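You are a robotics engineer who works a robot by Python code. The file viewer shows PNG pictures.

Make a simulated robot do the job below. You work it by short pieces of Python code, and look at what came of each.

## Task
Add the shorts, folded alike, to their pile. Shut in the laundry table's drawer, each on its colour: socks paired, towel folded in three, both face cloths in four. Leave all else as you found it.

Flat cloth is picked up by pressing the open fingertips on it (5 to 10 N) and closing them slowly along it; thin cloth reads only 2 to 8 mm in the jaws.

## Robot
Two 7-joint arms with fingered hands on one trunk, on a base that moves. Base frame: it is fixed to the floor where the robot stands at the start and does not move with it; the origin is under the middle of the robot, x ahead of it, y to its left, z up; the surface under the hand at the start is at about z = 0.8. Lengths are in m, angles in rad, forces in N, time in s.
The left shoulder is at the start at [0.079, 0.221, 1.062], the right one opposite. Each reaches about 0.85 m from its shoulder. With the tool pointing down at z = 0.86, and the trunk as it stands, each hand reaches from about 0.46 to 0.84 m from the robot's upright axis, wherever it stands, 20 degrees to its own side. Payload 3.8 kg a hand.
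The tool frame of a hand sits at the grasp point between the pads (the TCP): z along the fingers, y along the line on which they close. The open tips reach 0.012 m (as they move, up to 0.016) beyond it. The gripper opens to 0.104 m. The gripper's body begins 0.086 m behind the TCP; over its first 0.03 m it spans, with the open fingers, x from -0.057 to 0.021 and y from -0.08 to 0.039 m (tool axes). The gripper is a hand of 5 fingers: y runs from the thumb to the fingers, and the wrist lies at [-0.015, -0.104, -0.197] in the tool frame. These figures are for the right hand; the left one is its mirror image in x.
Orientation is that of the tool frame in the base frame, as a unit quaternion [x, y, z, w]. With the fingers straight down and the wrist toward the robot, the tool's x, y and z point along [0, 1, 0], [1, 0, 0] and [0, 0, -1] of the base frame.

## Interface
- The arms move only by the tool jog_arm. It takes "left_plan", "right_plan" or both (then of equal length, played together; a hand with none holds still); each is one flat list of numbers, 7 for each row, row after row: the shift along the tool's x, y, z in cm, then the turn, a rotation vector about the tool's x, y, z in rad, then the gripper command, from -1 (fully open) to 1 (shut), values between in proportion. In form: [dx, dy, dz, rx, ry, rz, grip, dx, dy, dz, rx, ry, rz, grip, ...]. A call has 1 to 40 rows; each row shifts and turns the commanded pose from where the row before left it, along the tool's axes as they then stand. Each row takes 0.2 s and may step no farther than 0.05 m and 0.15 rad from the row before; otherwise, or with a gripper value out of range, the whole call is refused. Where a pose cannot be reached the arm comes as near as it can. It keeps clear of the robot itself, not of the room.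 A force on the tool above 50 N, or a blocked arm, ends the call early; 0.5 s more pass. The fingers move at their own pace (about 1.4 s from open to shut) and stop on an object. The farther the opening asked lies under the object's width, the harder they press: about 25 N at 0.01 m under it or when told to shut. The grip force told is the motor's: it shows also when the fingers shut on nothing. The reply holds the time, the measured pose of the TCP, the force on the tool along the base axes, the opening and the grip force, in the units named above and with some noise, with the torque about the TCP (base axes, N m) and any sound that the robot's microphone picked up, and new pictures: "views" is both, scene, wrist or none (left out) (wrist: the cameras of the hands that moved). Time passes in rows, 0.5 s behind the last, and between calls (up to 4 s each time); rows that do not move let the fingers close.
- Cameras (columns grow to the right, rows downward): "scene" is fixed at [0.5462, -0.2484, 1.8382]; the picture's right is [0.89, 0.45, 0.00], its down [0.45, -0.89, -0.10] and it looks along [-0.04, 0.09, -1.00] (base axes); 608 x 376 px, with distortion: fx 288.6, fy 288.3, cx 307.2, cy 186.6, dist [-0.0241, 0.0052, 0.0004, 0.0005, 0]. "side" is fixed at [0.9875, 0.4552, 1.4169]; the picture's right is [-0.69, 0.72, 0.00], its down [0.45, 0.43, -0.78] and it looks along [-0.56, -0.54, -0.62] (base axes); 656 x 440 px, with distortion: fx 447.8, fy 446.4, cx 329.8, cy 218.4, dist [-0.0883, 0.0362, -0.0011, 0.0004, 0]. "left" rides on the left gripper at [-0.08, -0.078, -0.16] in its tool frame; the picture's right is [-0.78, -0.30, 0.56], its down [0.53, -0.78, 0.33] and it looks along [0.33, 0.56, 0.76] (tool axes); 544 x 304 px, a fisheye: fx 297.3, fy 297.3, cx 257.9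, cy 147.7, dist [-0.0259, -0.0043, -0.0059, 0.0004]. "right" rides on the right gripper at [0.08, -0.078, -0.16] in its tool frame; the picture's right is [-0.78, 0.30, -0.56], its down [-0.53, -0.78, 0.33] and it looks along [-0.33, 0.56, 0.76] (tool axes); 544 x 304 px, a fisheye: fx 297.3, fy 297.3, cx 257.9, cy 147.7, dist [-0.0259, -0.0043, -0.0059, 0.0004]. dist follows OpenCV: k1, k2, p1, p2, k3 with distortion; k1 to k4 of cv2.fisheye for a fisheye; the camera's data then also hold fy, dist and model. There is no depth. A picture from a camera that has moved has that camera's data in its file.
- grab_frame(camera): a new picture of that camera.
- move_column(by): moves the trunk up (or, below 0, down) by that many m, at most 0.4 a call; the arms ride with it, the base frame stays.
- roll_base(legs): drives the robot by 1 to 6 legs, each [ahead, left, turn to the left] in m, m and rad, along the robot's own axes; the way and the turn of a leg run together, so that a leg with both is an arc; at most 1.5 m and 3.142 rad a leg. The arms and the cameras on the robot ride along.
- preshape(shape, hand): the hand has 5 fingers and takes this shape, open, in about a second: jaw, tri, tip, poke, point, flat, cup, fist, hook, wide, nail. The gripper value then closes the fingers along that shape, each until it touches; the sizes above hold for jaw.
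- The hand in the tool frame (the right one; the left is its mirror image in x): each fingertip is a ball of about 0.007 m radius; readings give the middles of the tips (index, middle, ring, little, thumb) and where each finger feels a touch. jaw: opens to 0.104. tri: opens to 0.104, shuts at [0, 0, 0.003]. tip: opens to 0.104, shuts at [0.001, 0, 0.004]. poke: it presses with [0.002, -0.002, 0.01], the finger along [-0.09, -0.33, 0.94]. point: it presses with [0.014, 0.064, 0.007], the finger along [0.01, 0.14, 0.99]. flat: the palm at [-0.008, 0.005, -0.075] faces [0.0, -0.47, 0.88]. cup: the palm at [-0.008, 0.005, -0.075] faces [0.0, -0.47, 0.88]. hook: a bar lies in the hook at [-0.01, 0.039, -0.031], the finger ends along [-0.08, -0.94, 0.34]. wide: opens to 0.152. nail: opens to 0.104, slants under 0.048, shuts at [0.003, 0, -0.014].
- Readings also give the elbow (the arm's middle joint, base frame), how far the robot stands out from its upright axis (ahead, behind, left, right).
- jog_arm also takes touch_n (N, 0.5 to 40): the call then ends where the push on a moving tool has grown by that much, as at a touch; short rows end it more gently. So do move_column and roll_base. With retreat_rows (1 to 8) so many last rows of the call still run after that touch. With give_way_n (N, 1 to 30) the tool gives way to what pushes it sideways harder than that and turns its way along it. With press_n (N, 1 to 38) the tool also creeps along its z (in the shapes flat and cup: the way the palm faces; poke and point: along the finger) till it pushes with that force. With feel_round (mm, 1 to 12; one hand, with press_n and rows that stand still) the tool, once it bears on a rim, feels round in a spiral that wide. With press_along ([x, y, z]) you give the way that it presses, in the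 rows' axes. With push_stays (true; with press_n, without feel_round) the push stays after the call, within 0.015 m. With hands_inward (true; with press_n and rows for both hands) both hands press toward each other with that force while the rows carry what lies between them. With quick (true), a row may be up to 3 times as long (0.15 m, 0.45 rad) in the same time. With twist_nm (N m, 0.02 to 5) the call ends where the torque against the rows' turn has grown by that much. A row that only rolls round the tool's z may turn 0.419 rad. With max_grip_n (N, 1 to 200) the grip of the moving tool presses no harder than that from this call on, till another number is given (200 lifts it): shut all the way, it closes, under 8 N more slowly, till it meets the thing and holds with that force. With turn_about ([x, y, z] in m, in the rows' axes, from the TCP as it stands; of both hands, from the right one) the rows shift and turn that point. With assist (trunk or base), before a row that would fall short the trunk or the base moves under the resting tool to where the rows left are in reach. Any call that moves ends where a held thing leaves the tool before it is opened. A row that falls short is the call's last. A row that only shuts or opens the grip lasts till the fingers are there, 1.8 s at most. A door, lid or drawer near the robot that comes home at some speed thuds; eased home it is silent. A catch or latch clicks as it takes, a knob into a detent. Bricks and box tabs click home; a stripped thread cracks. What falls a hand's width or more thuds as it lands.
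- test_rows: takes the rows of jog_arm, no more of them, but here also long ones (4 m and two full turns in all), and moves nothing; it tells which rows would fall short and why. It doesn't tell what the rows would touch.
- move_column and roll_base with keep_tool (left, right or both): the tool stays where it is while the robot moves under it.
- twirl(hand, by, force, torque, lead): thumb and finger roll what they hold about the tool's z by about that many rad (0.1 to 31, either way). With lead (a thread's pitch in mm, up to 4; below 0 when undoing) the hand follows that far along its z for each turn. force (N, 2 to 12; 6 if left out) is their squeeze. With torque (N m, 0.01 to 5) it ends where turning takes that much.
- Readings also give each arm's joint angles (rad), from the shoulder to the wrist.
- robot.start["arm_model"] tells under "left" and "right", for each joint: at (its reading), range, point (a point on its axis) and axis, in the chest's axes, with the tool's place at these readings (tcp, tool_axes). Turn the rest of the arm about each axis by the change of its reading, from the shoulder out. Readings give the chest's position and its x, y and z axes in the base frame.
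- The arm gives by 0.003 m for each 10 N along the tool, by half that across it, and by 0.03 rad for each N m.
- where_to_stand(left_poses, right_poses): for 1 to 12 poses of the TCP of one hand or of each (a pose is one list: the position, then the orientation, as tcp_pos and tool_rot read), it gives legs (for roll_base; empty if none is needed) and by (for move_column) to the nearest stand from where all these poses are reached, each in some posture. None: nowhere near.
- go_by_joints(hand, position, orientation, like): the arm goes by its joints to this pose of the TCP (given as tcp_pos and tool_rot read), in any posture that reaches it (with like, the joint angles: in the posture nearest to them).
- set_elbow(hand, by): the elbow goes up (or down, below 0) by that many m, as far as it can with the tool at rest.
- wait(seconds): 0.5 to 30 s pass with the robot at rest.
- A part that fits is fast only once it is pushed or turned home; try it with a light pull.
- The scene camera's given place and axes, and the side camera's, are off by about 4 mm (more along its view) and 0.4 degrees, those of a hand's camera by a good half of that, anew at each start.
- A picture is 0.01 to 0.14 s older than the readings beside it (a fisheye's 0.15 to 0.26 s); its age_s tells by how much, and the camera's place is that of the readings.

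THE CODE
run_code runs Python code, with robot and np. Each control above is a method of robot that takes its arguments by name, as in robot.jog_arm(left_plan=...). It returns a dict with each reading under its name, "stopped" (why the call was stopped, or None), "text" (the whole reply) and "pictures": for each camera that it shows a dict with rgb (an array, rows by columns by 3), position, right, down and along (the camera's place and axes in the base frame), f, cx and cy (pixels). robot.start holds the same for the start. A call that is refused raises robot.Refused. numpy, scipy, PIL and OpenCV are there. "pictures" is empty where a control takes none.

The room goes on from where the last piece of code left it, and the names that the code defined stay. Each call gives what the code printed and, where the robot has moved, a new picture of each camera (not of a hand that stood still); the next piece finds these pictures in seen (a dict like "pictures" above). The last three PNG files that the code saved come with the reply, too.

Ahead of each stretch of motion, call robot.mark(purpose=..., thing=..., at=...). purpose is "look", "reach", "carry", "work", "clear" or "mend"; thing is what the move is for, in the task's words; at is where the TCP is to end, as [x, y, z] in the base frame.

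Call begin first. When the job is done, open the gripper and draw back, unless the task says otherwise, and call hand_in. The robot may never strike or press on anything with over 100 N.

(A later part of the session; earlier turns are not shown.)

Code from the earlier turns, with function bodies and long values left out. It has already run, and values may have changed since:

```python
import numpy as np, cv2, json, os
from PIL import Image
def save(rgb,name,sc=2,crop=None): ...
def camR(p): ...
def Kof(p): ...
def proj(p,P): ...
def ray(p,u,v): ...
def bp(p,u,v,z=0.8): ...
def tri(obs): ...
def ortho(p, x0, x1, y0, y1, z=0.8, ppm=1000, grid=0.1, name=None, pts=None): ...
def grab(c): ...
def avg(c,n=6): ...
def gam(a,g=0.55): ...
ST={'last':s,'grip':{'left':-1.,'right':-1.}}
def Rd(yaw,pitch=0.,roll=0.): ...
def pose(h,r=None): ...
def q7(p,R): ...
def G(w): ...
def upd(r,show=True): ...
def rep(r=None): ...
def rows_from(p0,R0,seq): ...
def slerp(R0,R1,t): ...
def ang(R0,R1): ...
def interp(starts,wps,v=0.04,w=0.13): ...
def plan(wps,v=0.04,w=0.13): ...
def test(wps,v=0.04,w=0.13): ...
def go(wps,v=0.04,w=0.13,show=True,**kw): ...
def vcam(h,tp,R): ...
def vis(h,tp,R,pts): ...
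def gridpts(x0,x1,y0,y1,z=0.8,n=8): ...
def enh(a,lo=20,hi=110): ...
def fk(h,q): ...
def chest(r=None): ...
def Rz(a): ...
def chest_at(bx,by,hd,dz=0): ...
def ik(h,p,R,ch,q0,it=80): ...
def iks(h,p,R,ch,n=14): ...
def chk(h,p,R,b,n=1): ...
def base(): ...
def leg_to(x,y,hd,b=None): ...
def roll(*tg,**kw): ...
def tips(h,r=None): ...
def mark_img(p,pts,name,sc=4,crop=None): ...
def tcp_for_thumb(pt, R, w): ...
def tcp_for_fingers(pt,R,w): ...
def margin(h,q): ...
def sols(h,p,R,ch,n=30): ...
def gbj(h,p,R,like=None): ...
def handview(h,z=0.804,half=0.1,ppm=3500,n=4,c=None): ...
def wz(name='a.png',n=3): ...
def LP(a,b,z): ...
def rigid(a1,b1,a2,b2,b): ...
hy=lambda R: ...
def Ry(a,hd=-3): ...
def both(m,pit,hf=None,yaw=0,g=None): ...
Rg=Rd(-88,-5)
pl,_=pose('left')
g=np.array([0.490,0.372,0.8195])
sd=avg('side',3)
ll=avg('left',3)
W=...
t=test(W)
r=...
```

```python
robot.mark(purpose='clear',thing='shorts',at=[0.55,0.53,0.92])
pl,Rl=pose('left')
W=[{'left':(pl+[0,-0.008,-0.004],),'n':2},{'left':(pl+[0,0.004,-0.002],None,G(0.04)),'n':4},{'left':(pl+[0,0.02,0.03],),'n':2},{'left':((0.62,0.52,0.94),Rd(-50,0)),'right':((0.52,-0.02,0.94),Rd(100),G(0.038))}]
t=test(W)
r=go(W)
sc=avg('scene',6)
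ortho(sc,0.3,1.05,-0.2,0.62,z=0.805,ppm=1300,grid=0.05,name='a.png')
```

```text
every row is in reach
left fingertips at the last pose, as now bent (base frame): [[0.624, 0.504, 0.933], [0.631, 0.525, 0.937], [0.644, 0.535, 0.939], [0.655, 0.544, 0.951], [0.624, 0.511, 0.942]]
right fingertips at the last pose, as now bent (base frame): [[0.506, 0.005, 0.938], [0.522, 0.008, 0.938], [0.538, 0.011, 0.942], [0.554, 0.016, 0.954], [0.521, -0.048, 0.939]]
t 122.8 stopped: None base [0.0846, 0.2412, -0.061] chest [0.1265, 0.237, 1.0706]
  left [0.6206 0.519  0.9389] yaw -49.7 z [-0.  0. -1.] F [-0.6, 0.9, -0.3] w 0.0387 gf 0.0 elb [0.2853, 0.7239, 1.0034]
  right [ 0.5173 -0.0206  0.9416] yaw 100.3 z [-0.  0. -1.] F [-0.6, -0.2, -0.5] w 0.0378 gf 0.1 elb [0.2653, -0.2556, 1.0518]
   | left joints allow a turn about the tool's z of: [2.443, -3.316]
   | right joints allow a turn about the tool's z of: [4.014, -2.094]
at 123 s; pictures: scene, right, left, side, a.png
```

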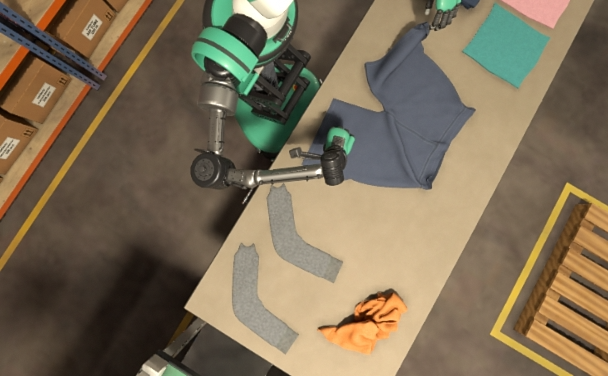

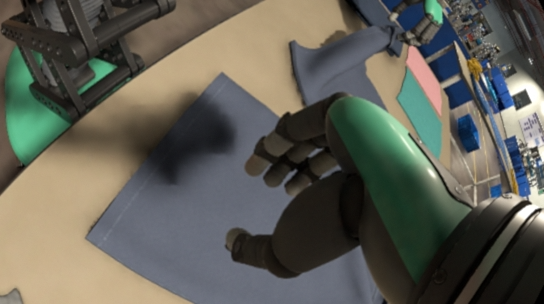

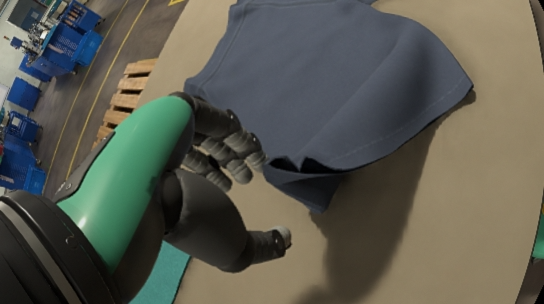

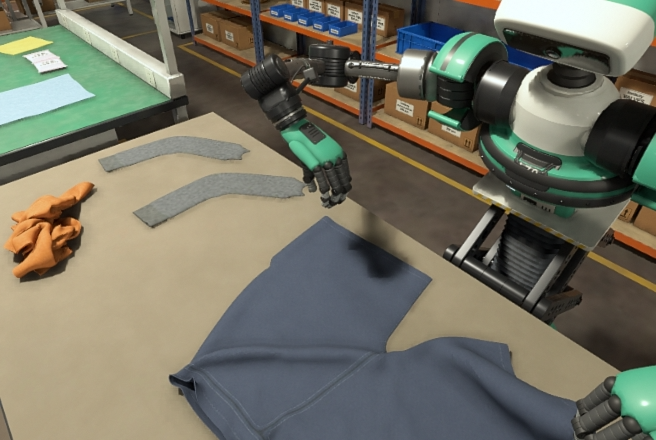

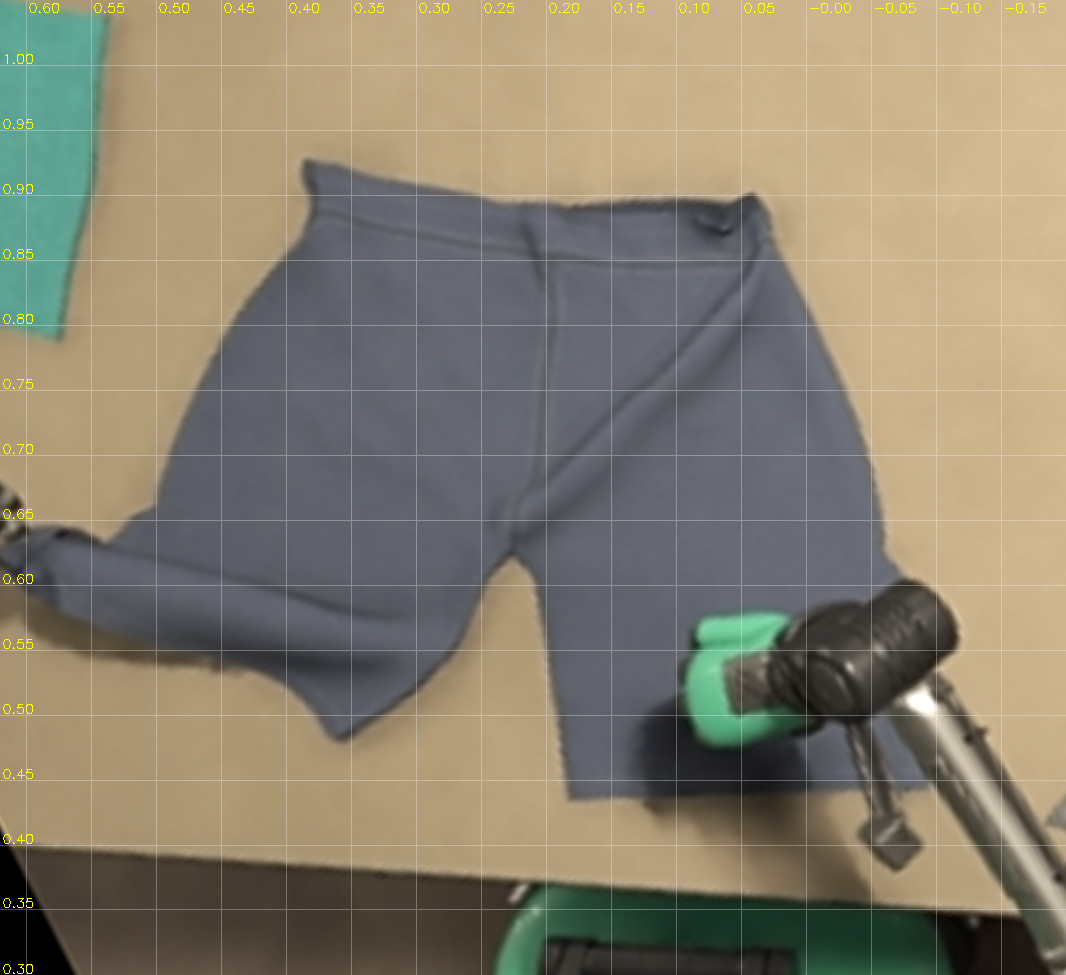

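```python
ll=avg('left',6);rr=avg('right',6);sd=avg('side',4)
save(gam(ll['rgb'],0.55),'a.png',7,(170,90,370,240))
save(gam(rr['rgb'],0.6),'b.png',9,(330,0,460,90))
save(gam(sd['rgb'],0.6),'c.png',8,(520,350,656,440))
print(ST['last']['left_fingertips'],ST['last']['left_grip_width'])
```

```text
[[-0.0065, 0.0265, 0.0044], [0.0112, 0.0274, 0.0046], [0.0276, 0.0289, -0.0005], [0.0424, 0.0299, -0.012], [-0.0005, -0.0282, 0.0027]] 0.0387
at 123 s; pictures: a.png, b.png, c.png
```

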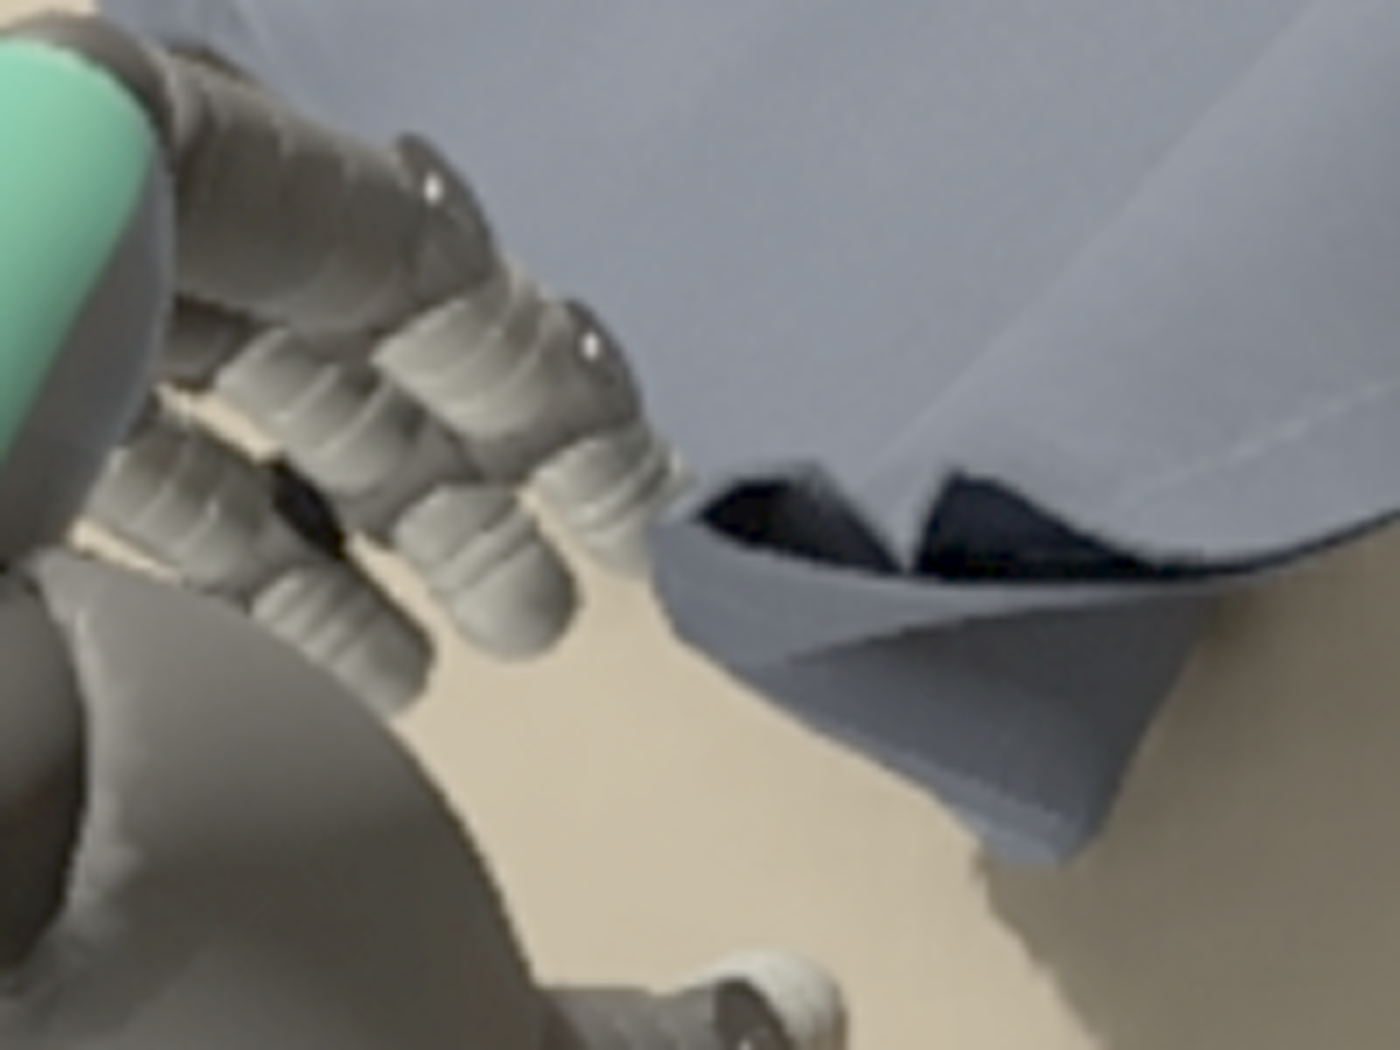

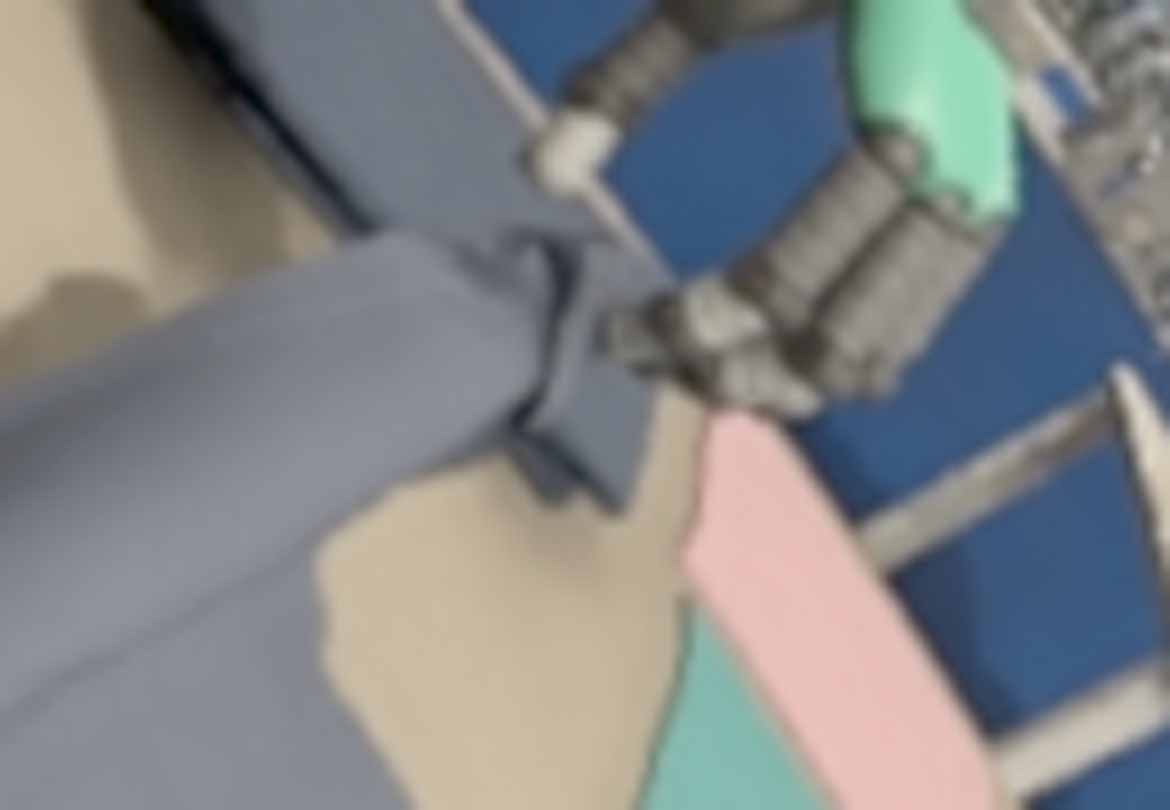

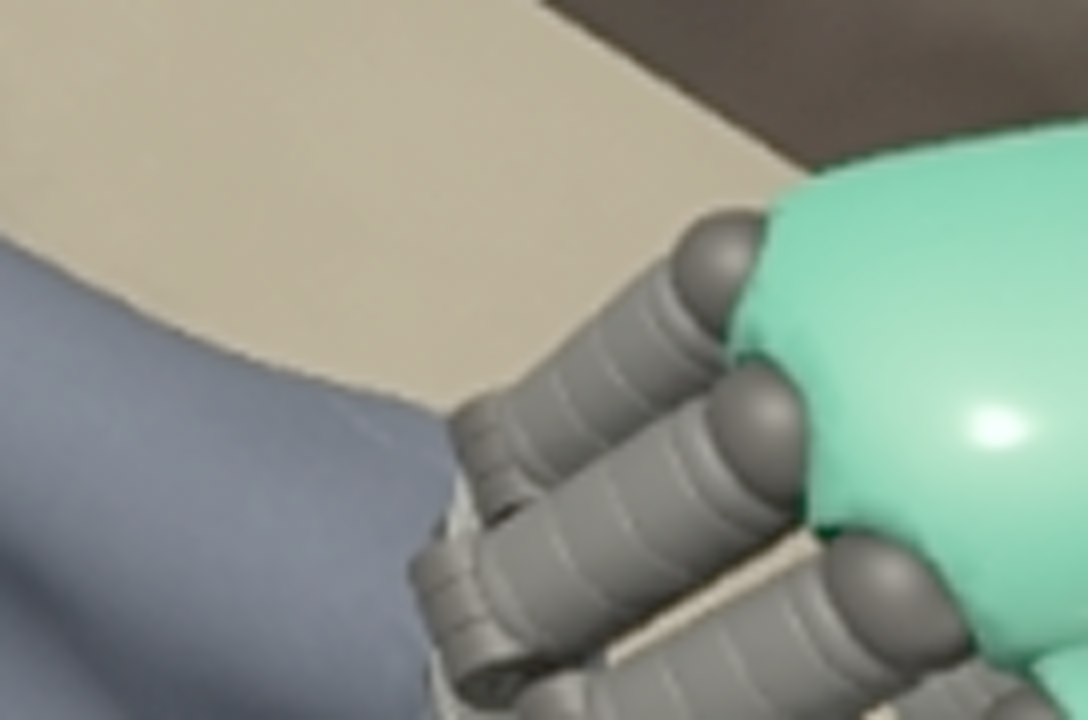

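```python
robot.mark(purpose='mend',thing='shorts, hem corner snagged on a finger',at=[0.478,0.545,0.825])
R_=Rd(-55)
def tcp_for_index(pt,R,w,h='left'): return np.array(pt)-R@np.array([-0.006 if h=='left' else 0.006,w/2+0.007,0.004])
c0=(0.487,0.528,0.818)
W=[{'left':(tcp_for_index((0.52,0.52,0.885),R_,0.04),R_)},{'left':(tcp_for_index(c0,R_,0.04),)},
   {'left':(tcp_for_index(c0,R_,0.1),None,-1),'n':5},{'left':(tcp_for_index((0.490,0.524,0.85),R_,0.1),),'n':3}]
t=test(W)
if 'every row' in t['text']:
    r=go(W,v=0.025)
    ll=avg('left',3);sc=avg('scene',4)
    save(gam(ll['rgb'],0.55),'b.png',4,(150,60,450,304))
    ortho(sc,0.3,1.05,-0.2,0.62,z=0.805,ppm=1300,grid=0.05,name='a.png')
```

```text
every row is in reach
left fingertips at the last pose, as now bent (base frame): [[0.474, 0.549, 0.85], [0.488, 0.559, 0.85], [0.503, 0.567, 0.854], [0.516, 0.574, 0.866], [0.448, 0.597, 0.851]]
t 126.8 stopped: None base [0.0846, 0.2412, -0.061] chest [0.1264, 0.237, 1.0706]
  left [0.4627 0.5742 0.8535] yaw -55.1 z [ 0.01 -0.   -1.  ] F [-0.2, -0.6, -0.6] w 0.0978 gf 0.1 elb [0.1106, 0.7209, 1.1712]
  right [ 0.5171 -0.0196  0.9423] yaw 100.2 z [-0.  0. -1.] F [-0.2, 0.4, -0.1] w 0.0378 gf 0.1 elb [0.2636, -0.2579, 1.0521]
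   | left joints allow a turn about the tool's z of: [1.745, -0.524]
at 128 s; pictures: scene, left, side, b.png, a.png
```

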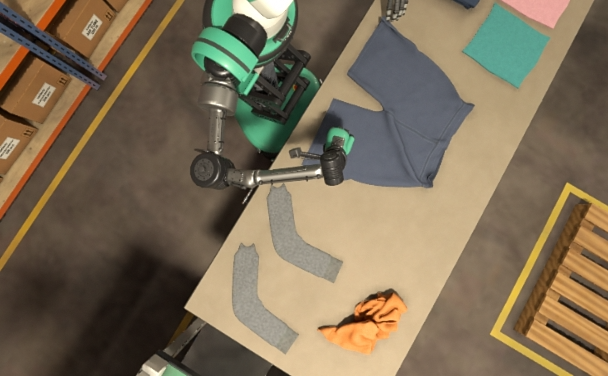

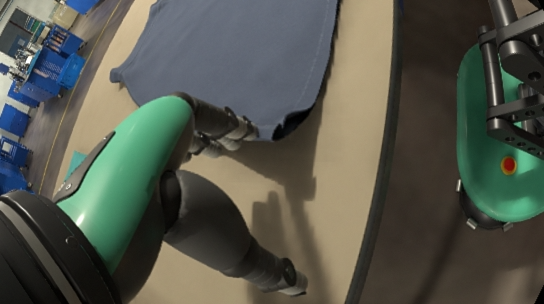

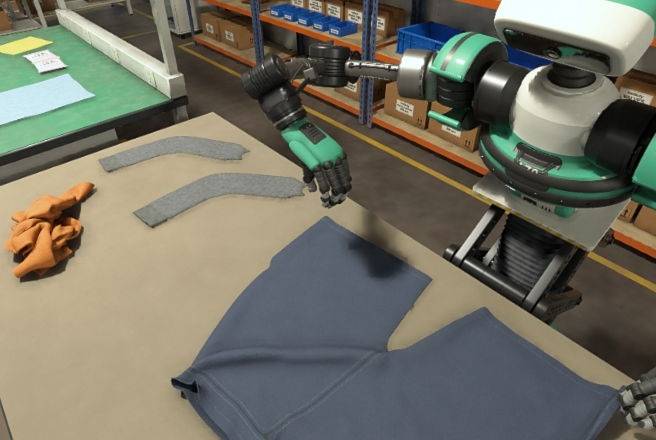

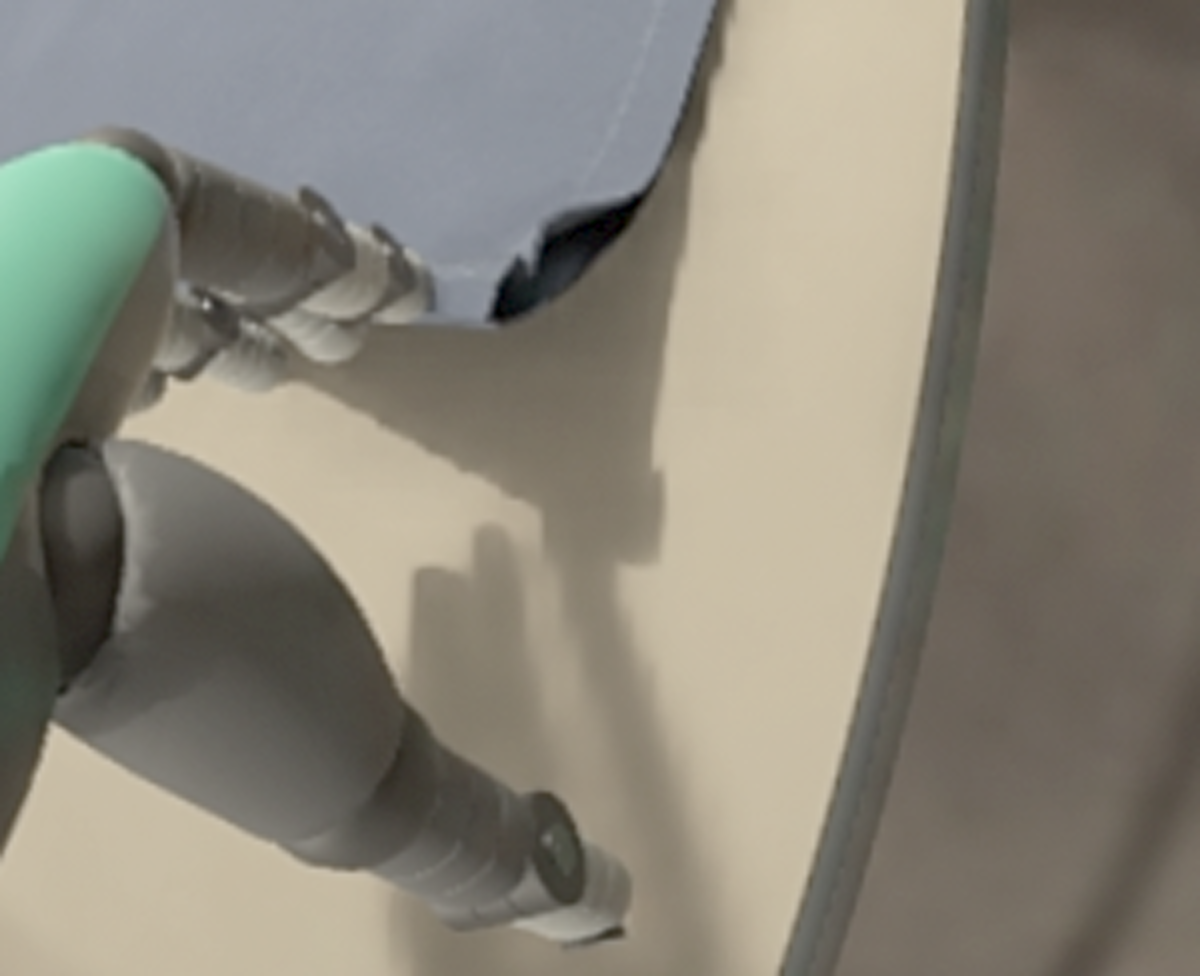

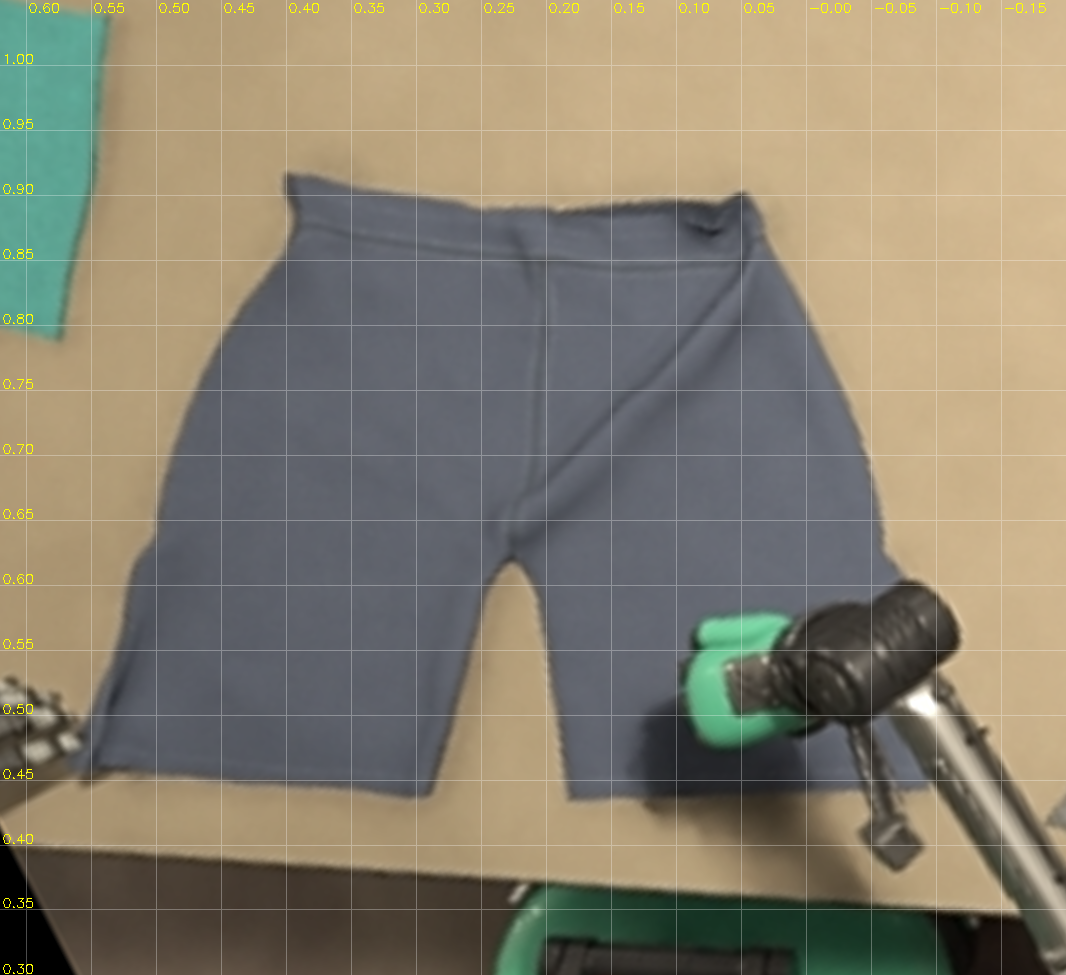

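```python
Rp=Rd(68)
W=[{'right':((0.50,0.25,0.92),Rd(75),G(0.038))},{'right':((0.492,0.40,0.86),Rp)},{'right':((0.49,0.425,0.83),Rp)}]
t=test(W+[{'right':((0.49,0.425,0.81),)}])
if 'every row' in t['text']:
    r=go(W)
    r=go([{'right':(None,),'n':9}],press_n=10,push_stays=True)
    pl,Rl=pose('left')
    r=go([{'left':(pl+[0.004,-0.004,0.075],)}],v=0.015,touch_n=9)
    ll=avg('left',3);rr=avg('right',3)
    save(gam(ll['rgb'],0.55),'b.png',4,(150,20,450,264));save(gam(rr['rgb'],0.55),'a.png',4,(100,0,400,244))
```

```text
every row is in reach
right fingertips at the last pose, as now bent (base frame): [[0.495, 0.45, 0.805], [0.511, 0.444, 0.805], [0.526, 0.439, 0.809], [0.541, 0.435, 0.821], [0.48, 0.399, 0.806]]
t 132.9 stopped: None base [0.0846, 0.2412, -0.061] chest [0.1272, 0.2375, 1.0696]
  left [0.4638 0.5755 0.8538] yaw -55.1 z [ 0.01 -0.   -1.  ] F [0.2, -0.1, 0.3] w 0.0978 gf 0.1 elb [0.1118, 0.7221, 1.1684]
  right [0.4868 0.4221 0.8286] yaw 68.1 z [-0.   -0.01 -1.  ] F [0.4, 0.3, -0.1] w 0.0377 gf 0.0 elb [0.4441, -0.0072, 1.0325]
   | right joints allow a turn about the tool's z of: [1.745, -1.745]
t 135.3 stopped: None base [0.0846, 0.2412, -0.061] chest [0.1267, 0.2377, 1.0706]
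  left [0.4626 0.5744 0.8541] yaw -54.9 z [ 0.01 -0.01 -1.  ] F [-0.6, -1.4, 0.6] w 0.0978 gf 0.0 elb [0.1118, 0.7221, 1.1684]
  right [0.4863 0.4223 0.8129] yaw 68.1 z [-0.  0. -1.] F [-1.2, -0.2, 10.4] w 0.0368 gf 1.9 elb [0.4391, -0.0098, 1.0248]
   | right joints allow a turn about the tool's z of: [1.745, -1.745]
t 138.9 stopped: stopped in row 6 (left hand): the force on the tool changed by as much as was asked; the commanded pose now lies on the row's line, as far along as the tool got base [0.0846, 0.2412, -0.061] chest [0.1266, 0.238, 1.071]
  left [0.4666 0.5696 0.9176] yaw -55.4 z [-0.  0. -1.] F [0.5, -0.9, -2.1] w 0.0977 gf 0.1 elb [0.0998, 0.7165, 1.1802]
  right [0.4871 0.4235 0.8119] yaw 68.1 z [ 0.    0.01 -1.  ] F [0.7, 1.6, 8.2] w 0.0322 gf 0.9 elb [0.4414, -0.0074, 1.0247]
   | left joints allow a turn about the tool's z of: [1.396, -0.698]
   | stopped in row 6 (left hand): the force on the tool changed by as much as was asked; the commanded pose now lies on the row's line, as far along as the tool got
at 139 s; pictures: scene, right, left, side, b.png, a.png
```

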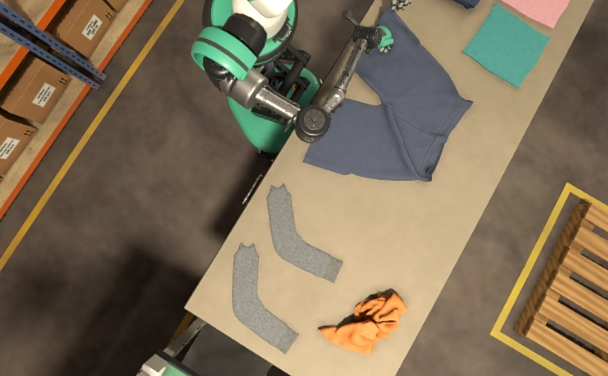

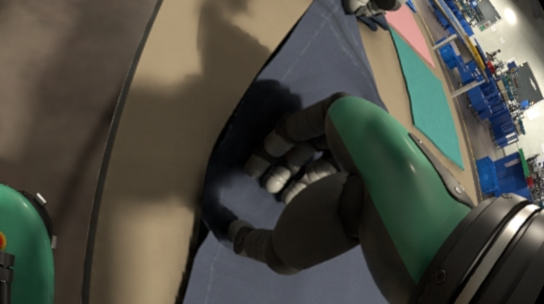

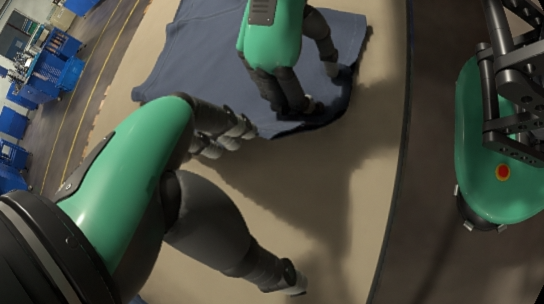

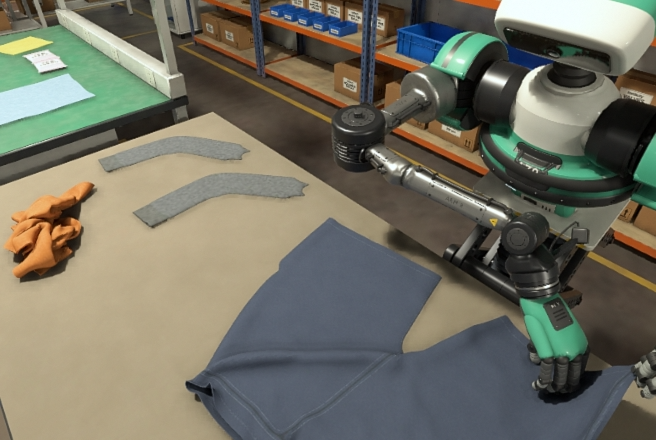

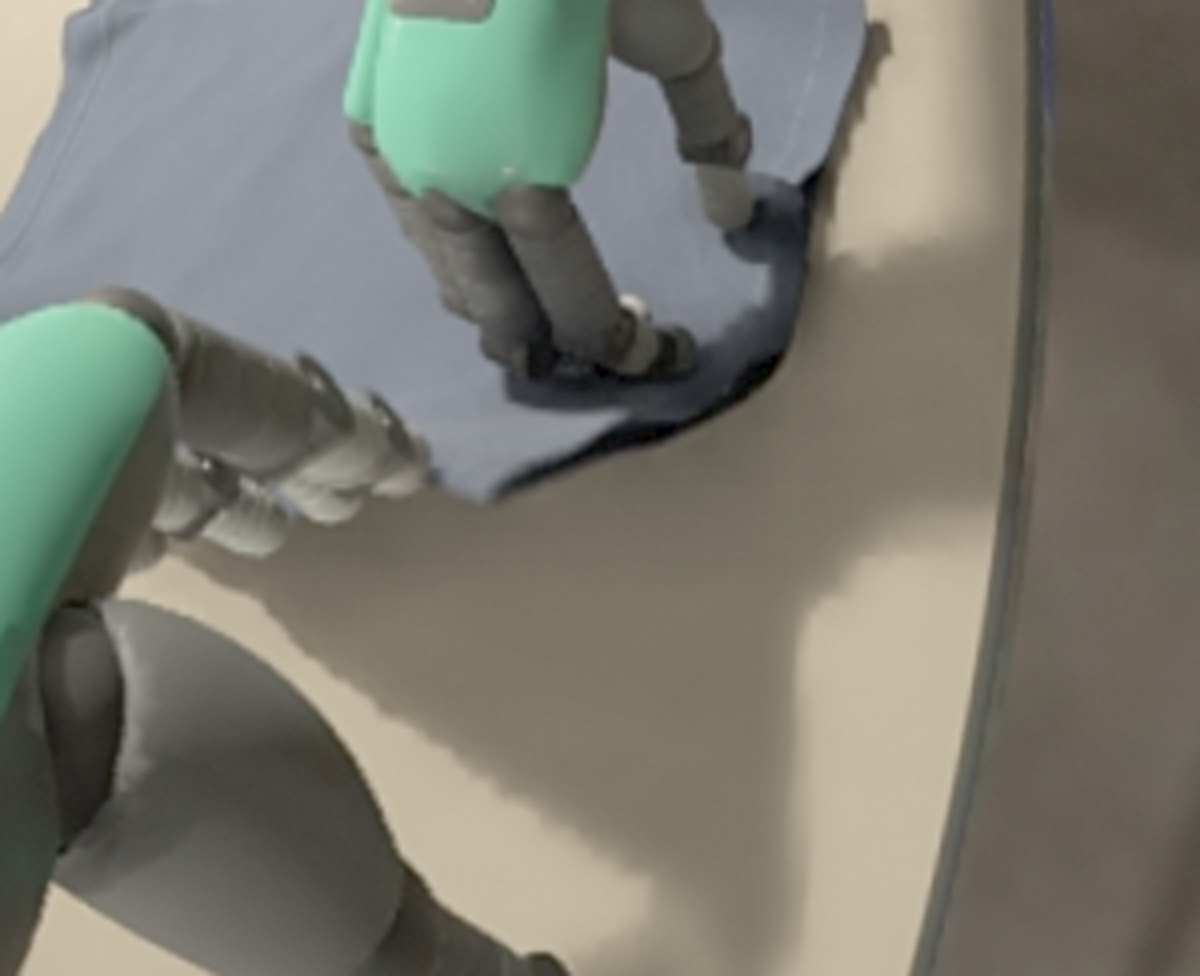

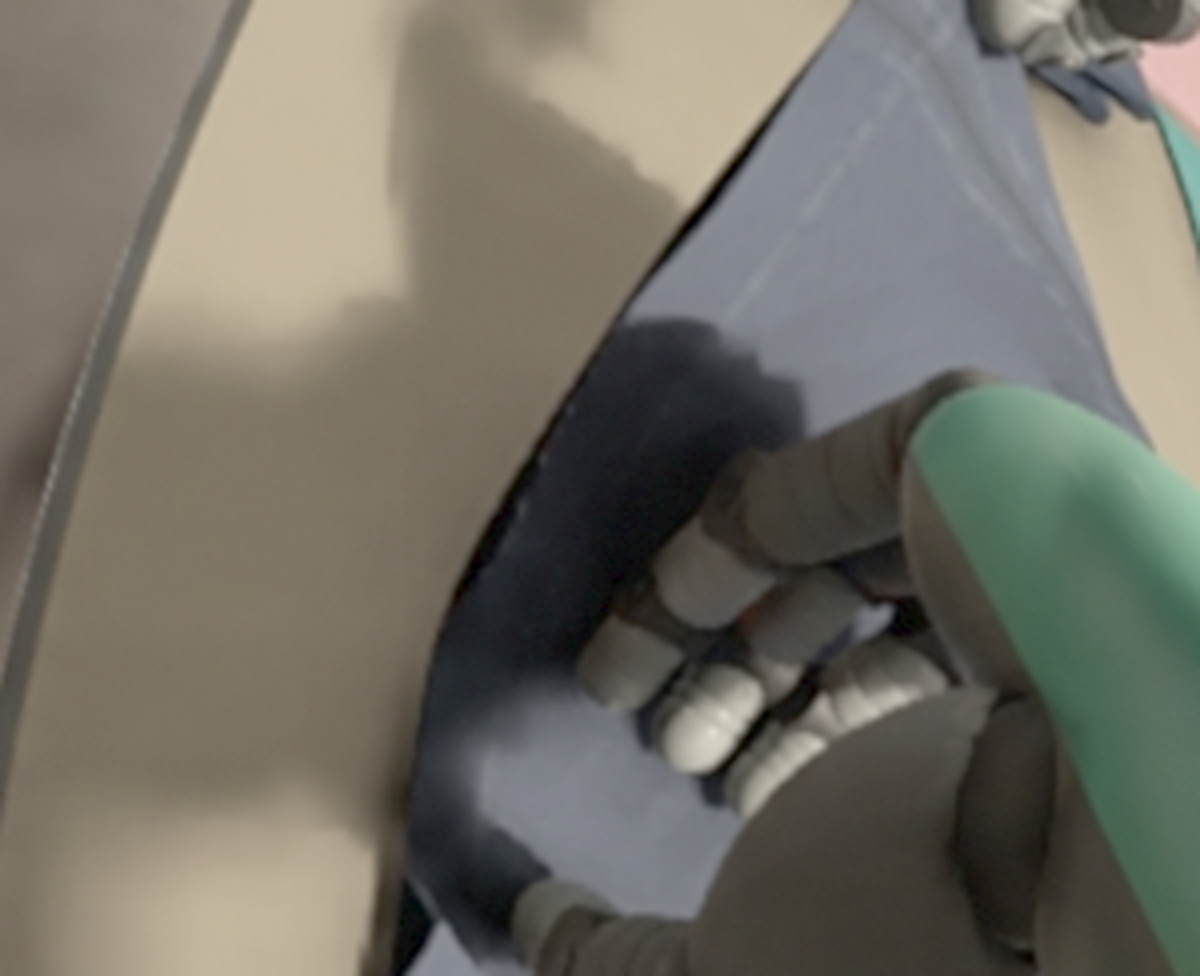

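```python
r=robot.wait(seconds=0.6);upd(r);print(r['text'][:900])
ll=avg('left',10);sd=avg('side',8);rr=avg('right',8)
mark_img({**ll,'rgb':gam(ll['rgb'],0.55)},tips('left'),'a.png',14,(205,100,295,165))
mark_img({**sd,'rgb':gam(sd['rgb'],0.6)},tips('left'),'b.png',14,(580,340,656,415))
mark_img({**rr,'rgb':gam(rr['rgb'],0.6)},tips('left'),'c.png',14,(300,0,390,55))
```

```text
t 140.1 stopped: None base [0.0846, 0.2412, -0.061] chest [0.1266, 0.2378, 1.071]
  left [0.4671 0.5697 0.9175] yaw -55.4 z [ 0.  0. -1.] F [0.8, -1.1, -2.1] w 0.0961 gf 0.2 elb [0.1023, 0.7135, 1.1823]
  right [0.487  0.4234 0.8119] yaw 68.1 z [ 0.    0.01 -1.  ] F [0.8, 2.1, 9.9] w 0.0321 gf 1.1 elb [0.4414, -0.0074, 1.0247]
time_s: 140.1
left_tcp_pos: [0.4671, 0.5697, 0.9175]
left_tool_rot: [0.955, 0.297, 0.0, 0.0]
left_contact_force: [0.8, -1.1, -2.1]
left_mean force: [0.22, -0.69, -1.26]
left_torque: [0.05, 0.06, 0.0]
left_grip_width: 0.0961
left_finger_force: 0.2
left_shape: jaw
left_fingertips: [[-0.0067, 0.0589, 0.0027], [0.0119, 0.0582, 0.004], [0.0281, 0.0603, 0.0016], [0.0429, 0.0571, -0.0185], [0.0003, -0.0594, 0.0013]]
left_joint angles: [1.04, 2.176, -0.857, 2.241, 2.452, -0.908, -0.97]
left_elbow: [0.1023, 0.7135, 1.1823]
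right_tcp_pos: [0.487, 0.4234, 0.8119]
right_tool_rot: [0.19, 0.982, 0.003, 0.001]
right_contact_force: [0.8, 2.1, 9.9]
right_mean force: [0.55, 1.83, 10.03]
right_still pressing with: 10
right_torque: [0.04, -0.02, 0.0]
right_grip_width: 0.0321
right_finger_force: 1.1
right_shape: jaw
right_fingertips: [[0.0054, 0.0244, 0.0045], [-0.0109, 0.0218, 0.0028], [-0.0275, 0.0178, 0.0
at 144 s; pictures: scene, left, side, a.png, b.png, c.png
```

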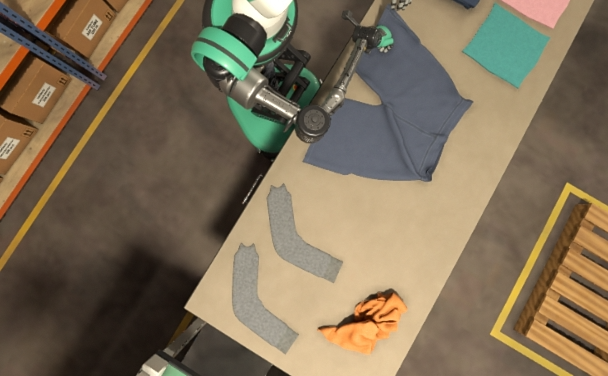

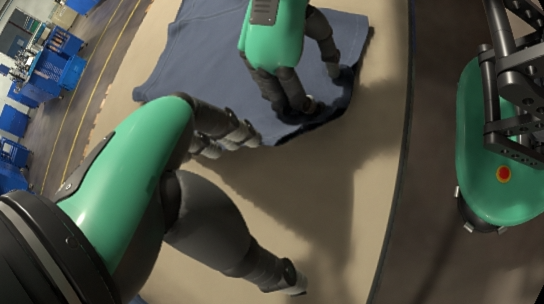

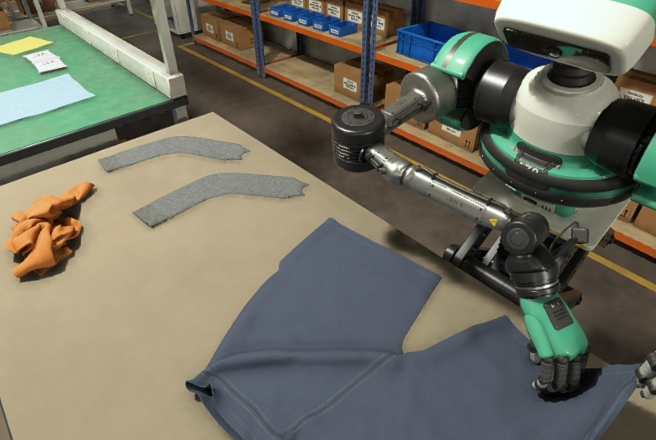

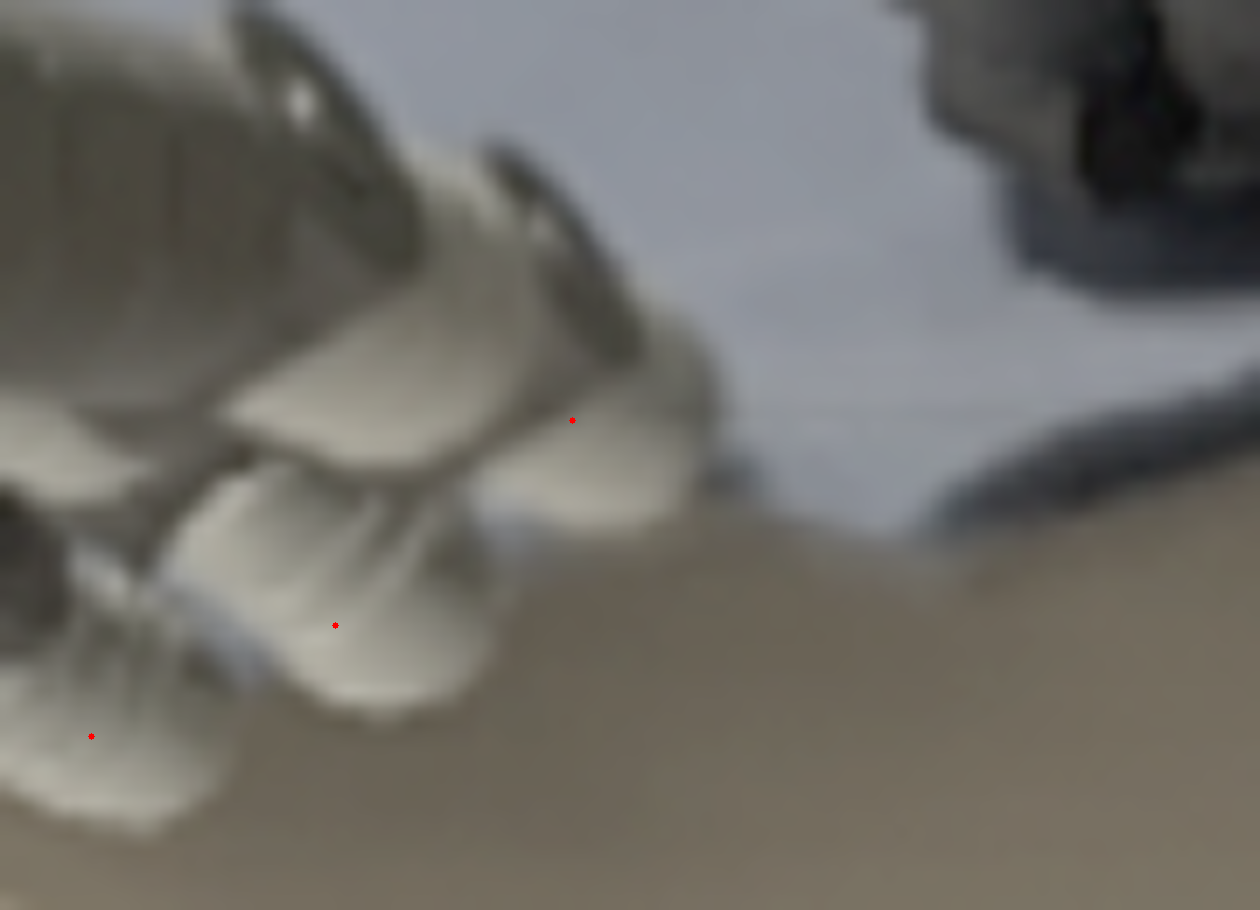

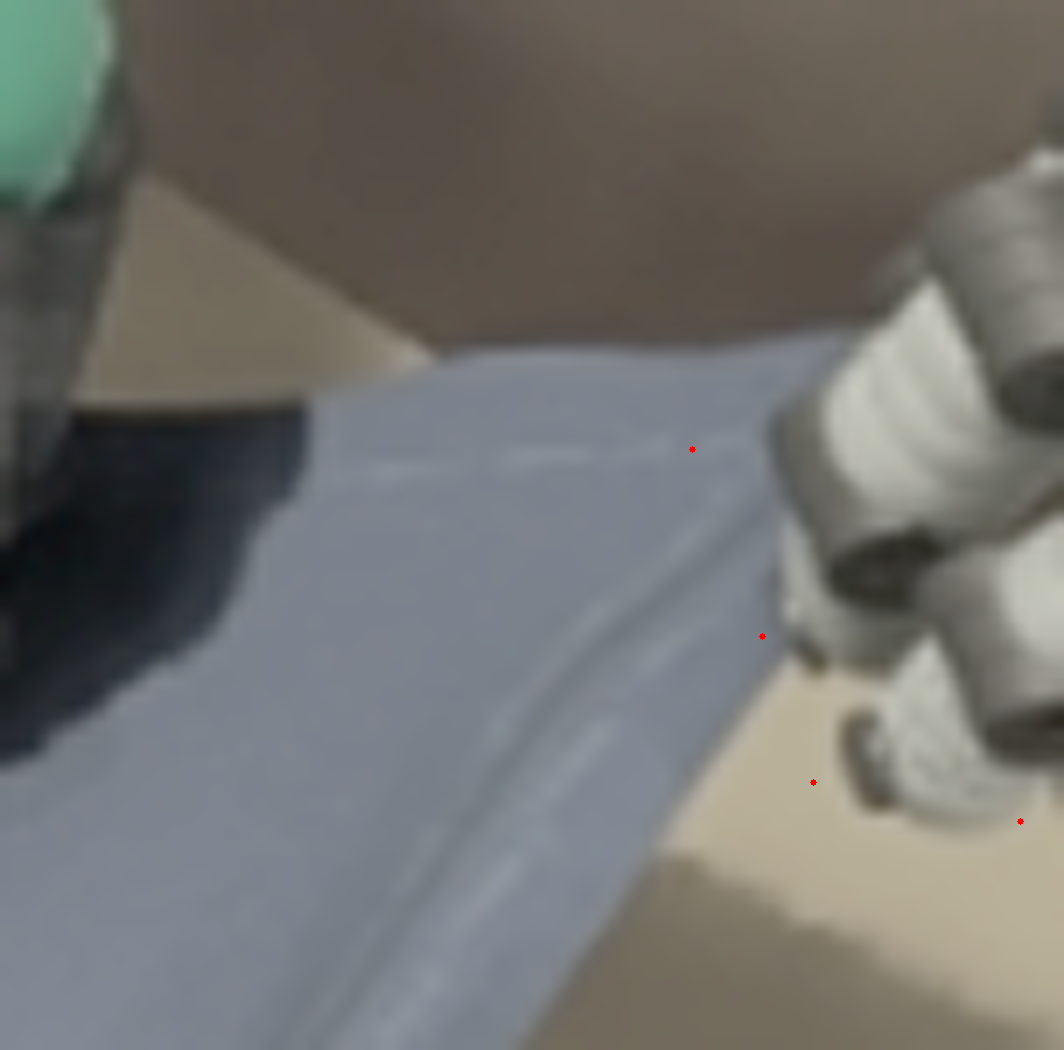

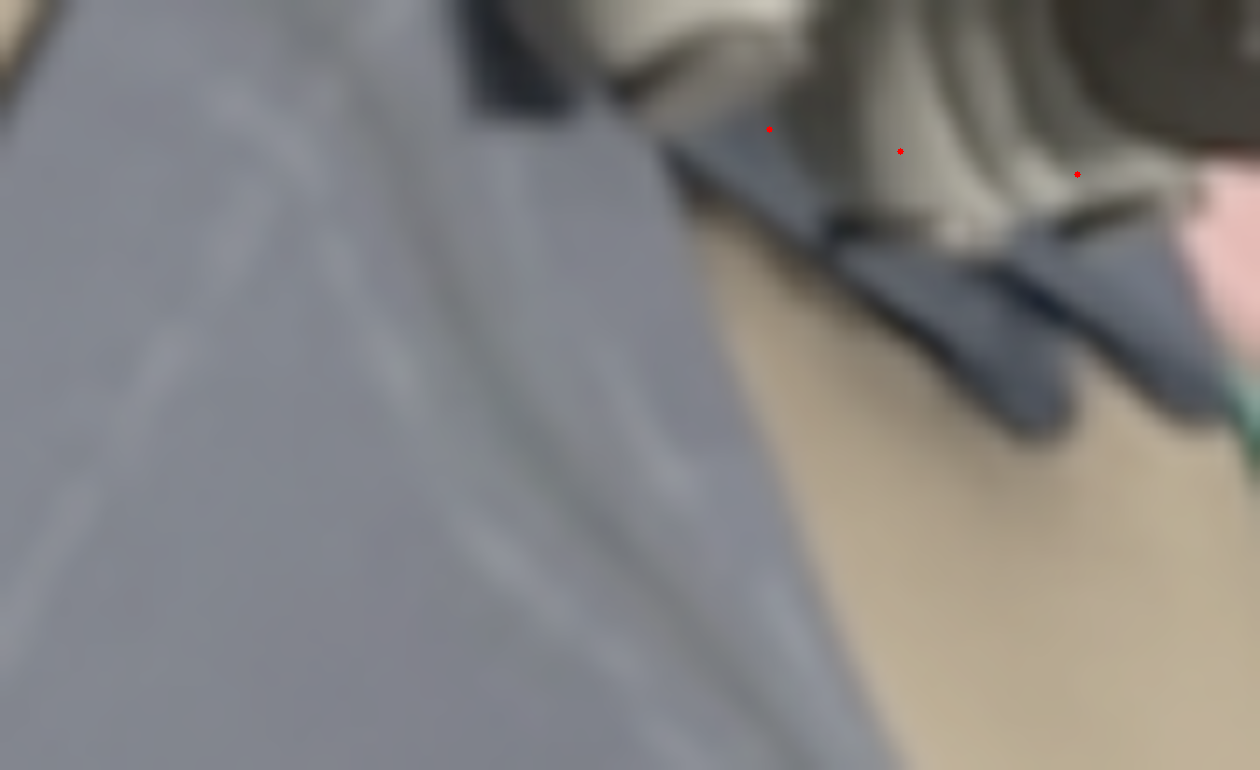

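```python
pl,Rl=pose('left');pr,Rr=pose('right')
r=go([{'left':(pl+[0,-0.005,-0.02],)}],v=0.02)
r=go([{'right':(None,),'n':1},{'right':(None,None,1),'n':7},{'right':(None,),'n':3}],press_n=7,max_grip_n=20)
pl,Rl=pose('left')
r=go([{'left':(pl+[0.0,0.02,0.06],)}],v=0.012,touch_n=18)
ll=avg('left',3);rr=avg('right',3)
save(gam(ll['rgb'],0.55),'b.png',4,(150,20,450,264));save(gam(rr['rgb'],0.55),'a.png',4,(100,0,400,244))
```

```text
t 146.4 stopped: None base [0.0846, 0.2412, -0.061] chest [0.1265, 0.2378, 1.071]
  left [0.4659 0.5646 0.8997] yaw -55.1 z [ 0.   -0.01 -1.  ] F [0.4, -0.2, -0.6] w 0.0959 gf 0.0 elb [0.1031, 0.7161, 1.1742]
  right [0.4869 0.4232 0.8118] yaw 68.1 z [ 0.  0. -1.] F [0.4, 1.6, 9.8] w 0.032 gf 0.4 elb [0.4414, -0.0074, 1.0247]
   | left joints allow a turn about the tool's z of: [1.571, -0.524]
t 149.7 stopped: stopped in row 8 (right hand): the held thing left the tool; the commanded pose is now the measured one base [0.0846, 0.2411, -0.061] chest [0.1269, 0.2379, 1.0709]
  left [0.4661 0.5647 0.8993] yaw -55.1 z [ 0.   -0.01 -1.  ] F [-0.6, 0.1, -0.3] w 0.0975 gf 0.0 elb [0.1031, 0.7161, 1.1742]
  right [0.4874 0.4232 0.812 ] yaw 68.2 z [ 0.    0.01 -1.  ] F [-0.4, 0.2, 5.5] w 0.0 gf 0.1 elb [0.4412, -0.0075, 1.0245]
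   | right joints allow a turn about the tool's z of: [1.745, -1.745]
   | stopped in row 8 (right hand): the held thing left the tool; the commanded pose is now the measured one
t 152.8 stopped: None base [0.0846, 0.2412, -0.061] chest [0.127, 0.2378, 1.0709]
  left [0.4633 0.5851 0.9565] yaw -55.3 z [-0.01  0.   -1.  ] F [0.1, -4.6, -5.5] w 0.096 gf 0.0 elb [0.0905, 0.7111, 1.1779]
  right [0.4873 0.425  0.8152] yaw 68.1 z [ 0.    0.01 -1.  ] F [0.7, 3.1, 7.2] w 0.0 gf 20.0 elb [0.4415, -0.0074, 1.0261]
   | left joints allow a turn about the tool's z of: [1.222, -0.873]
at 154 s; pictures: scene, right, left, side, b.png, a.png
```

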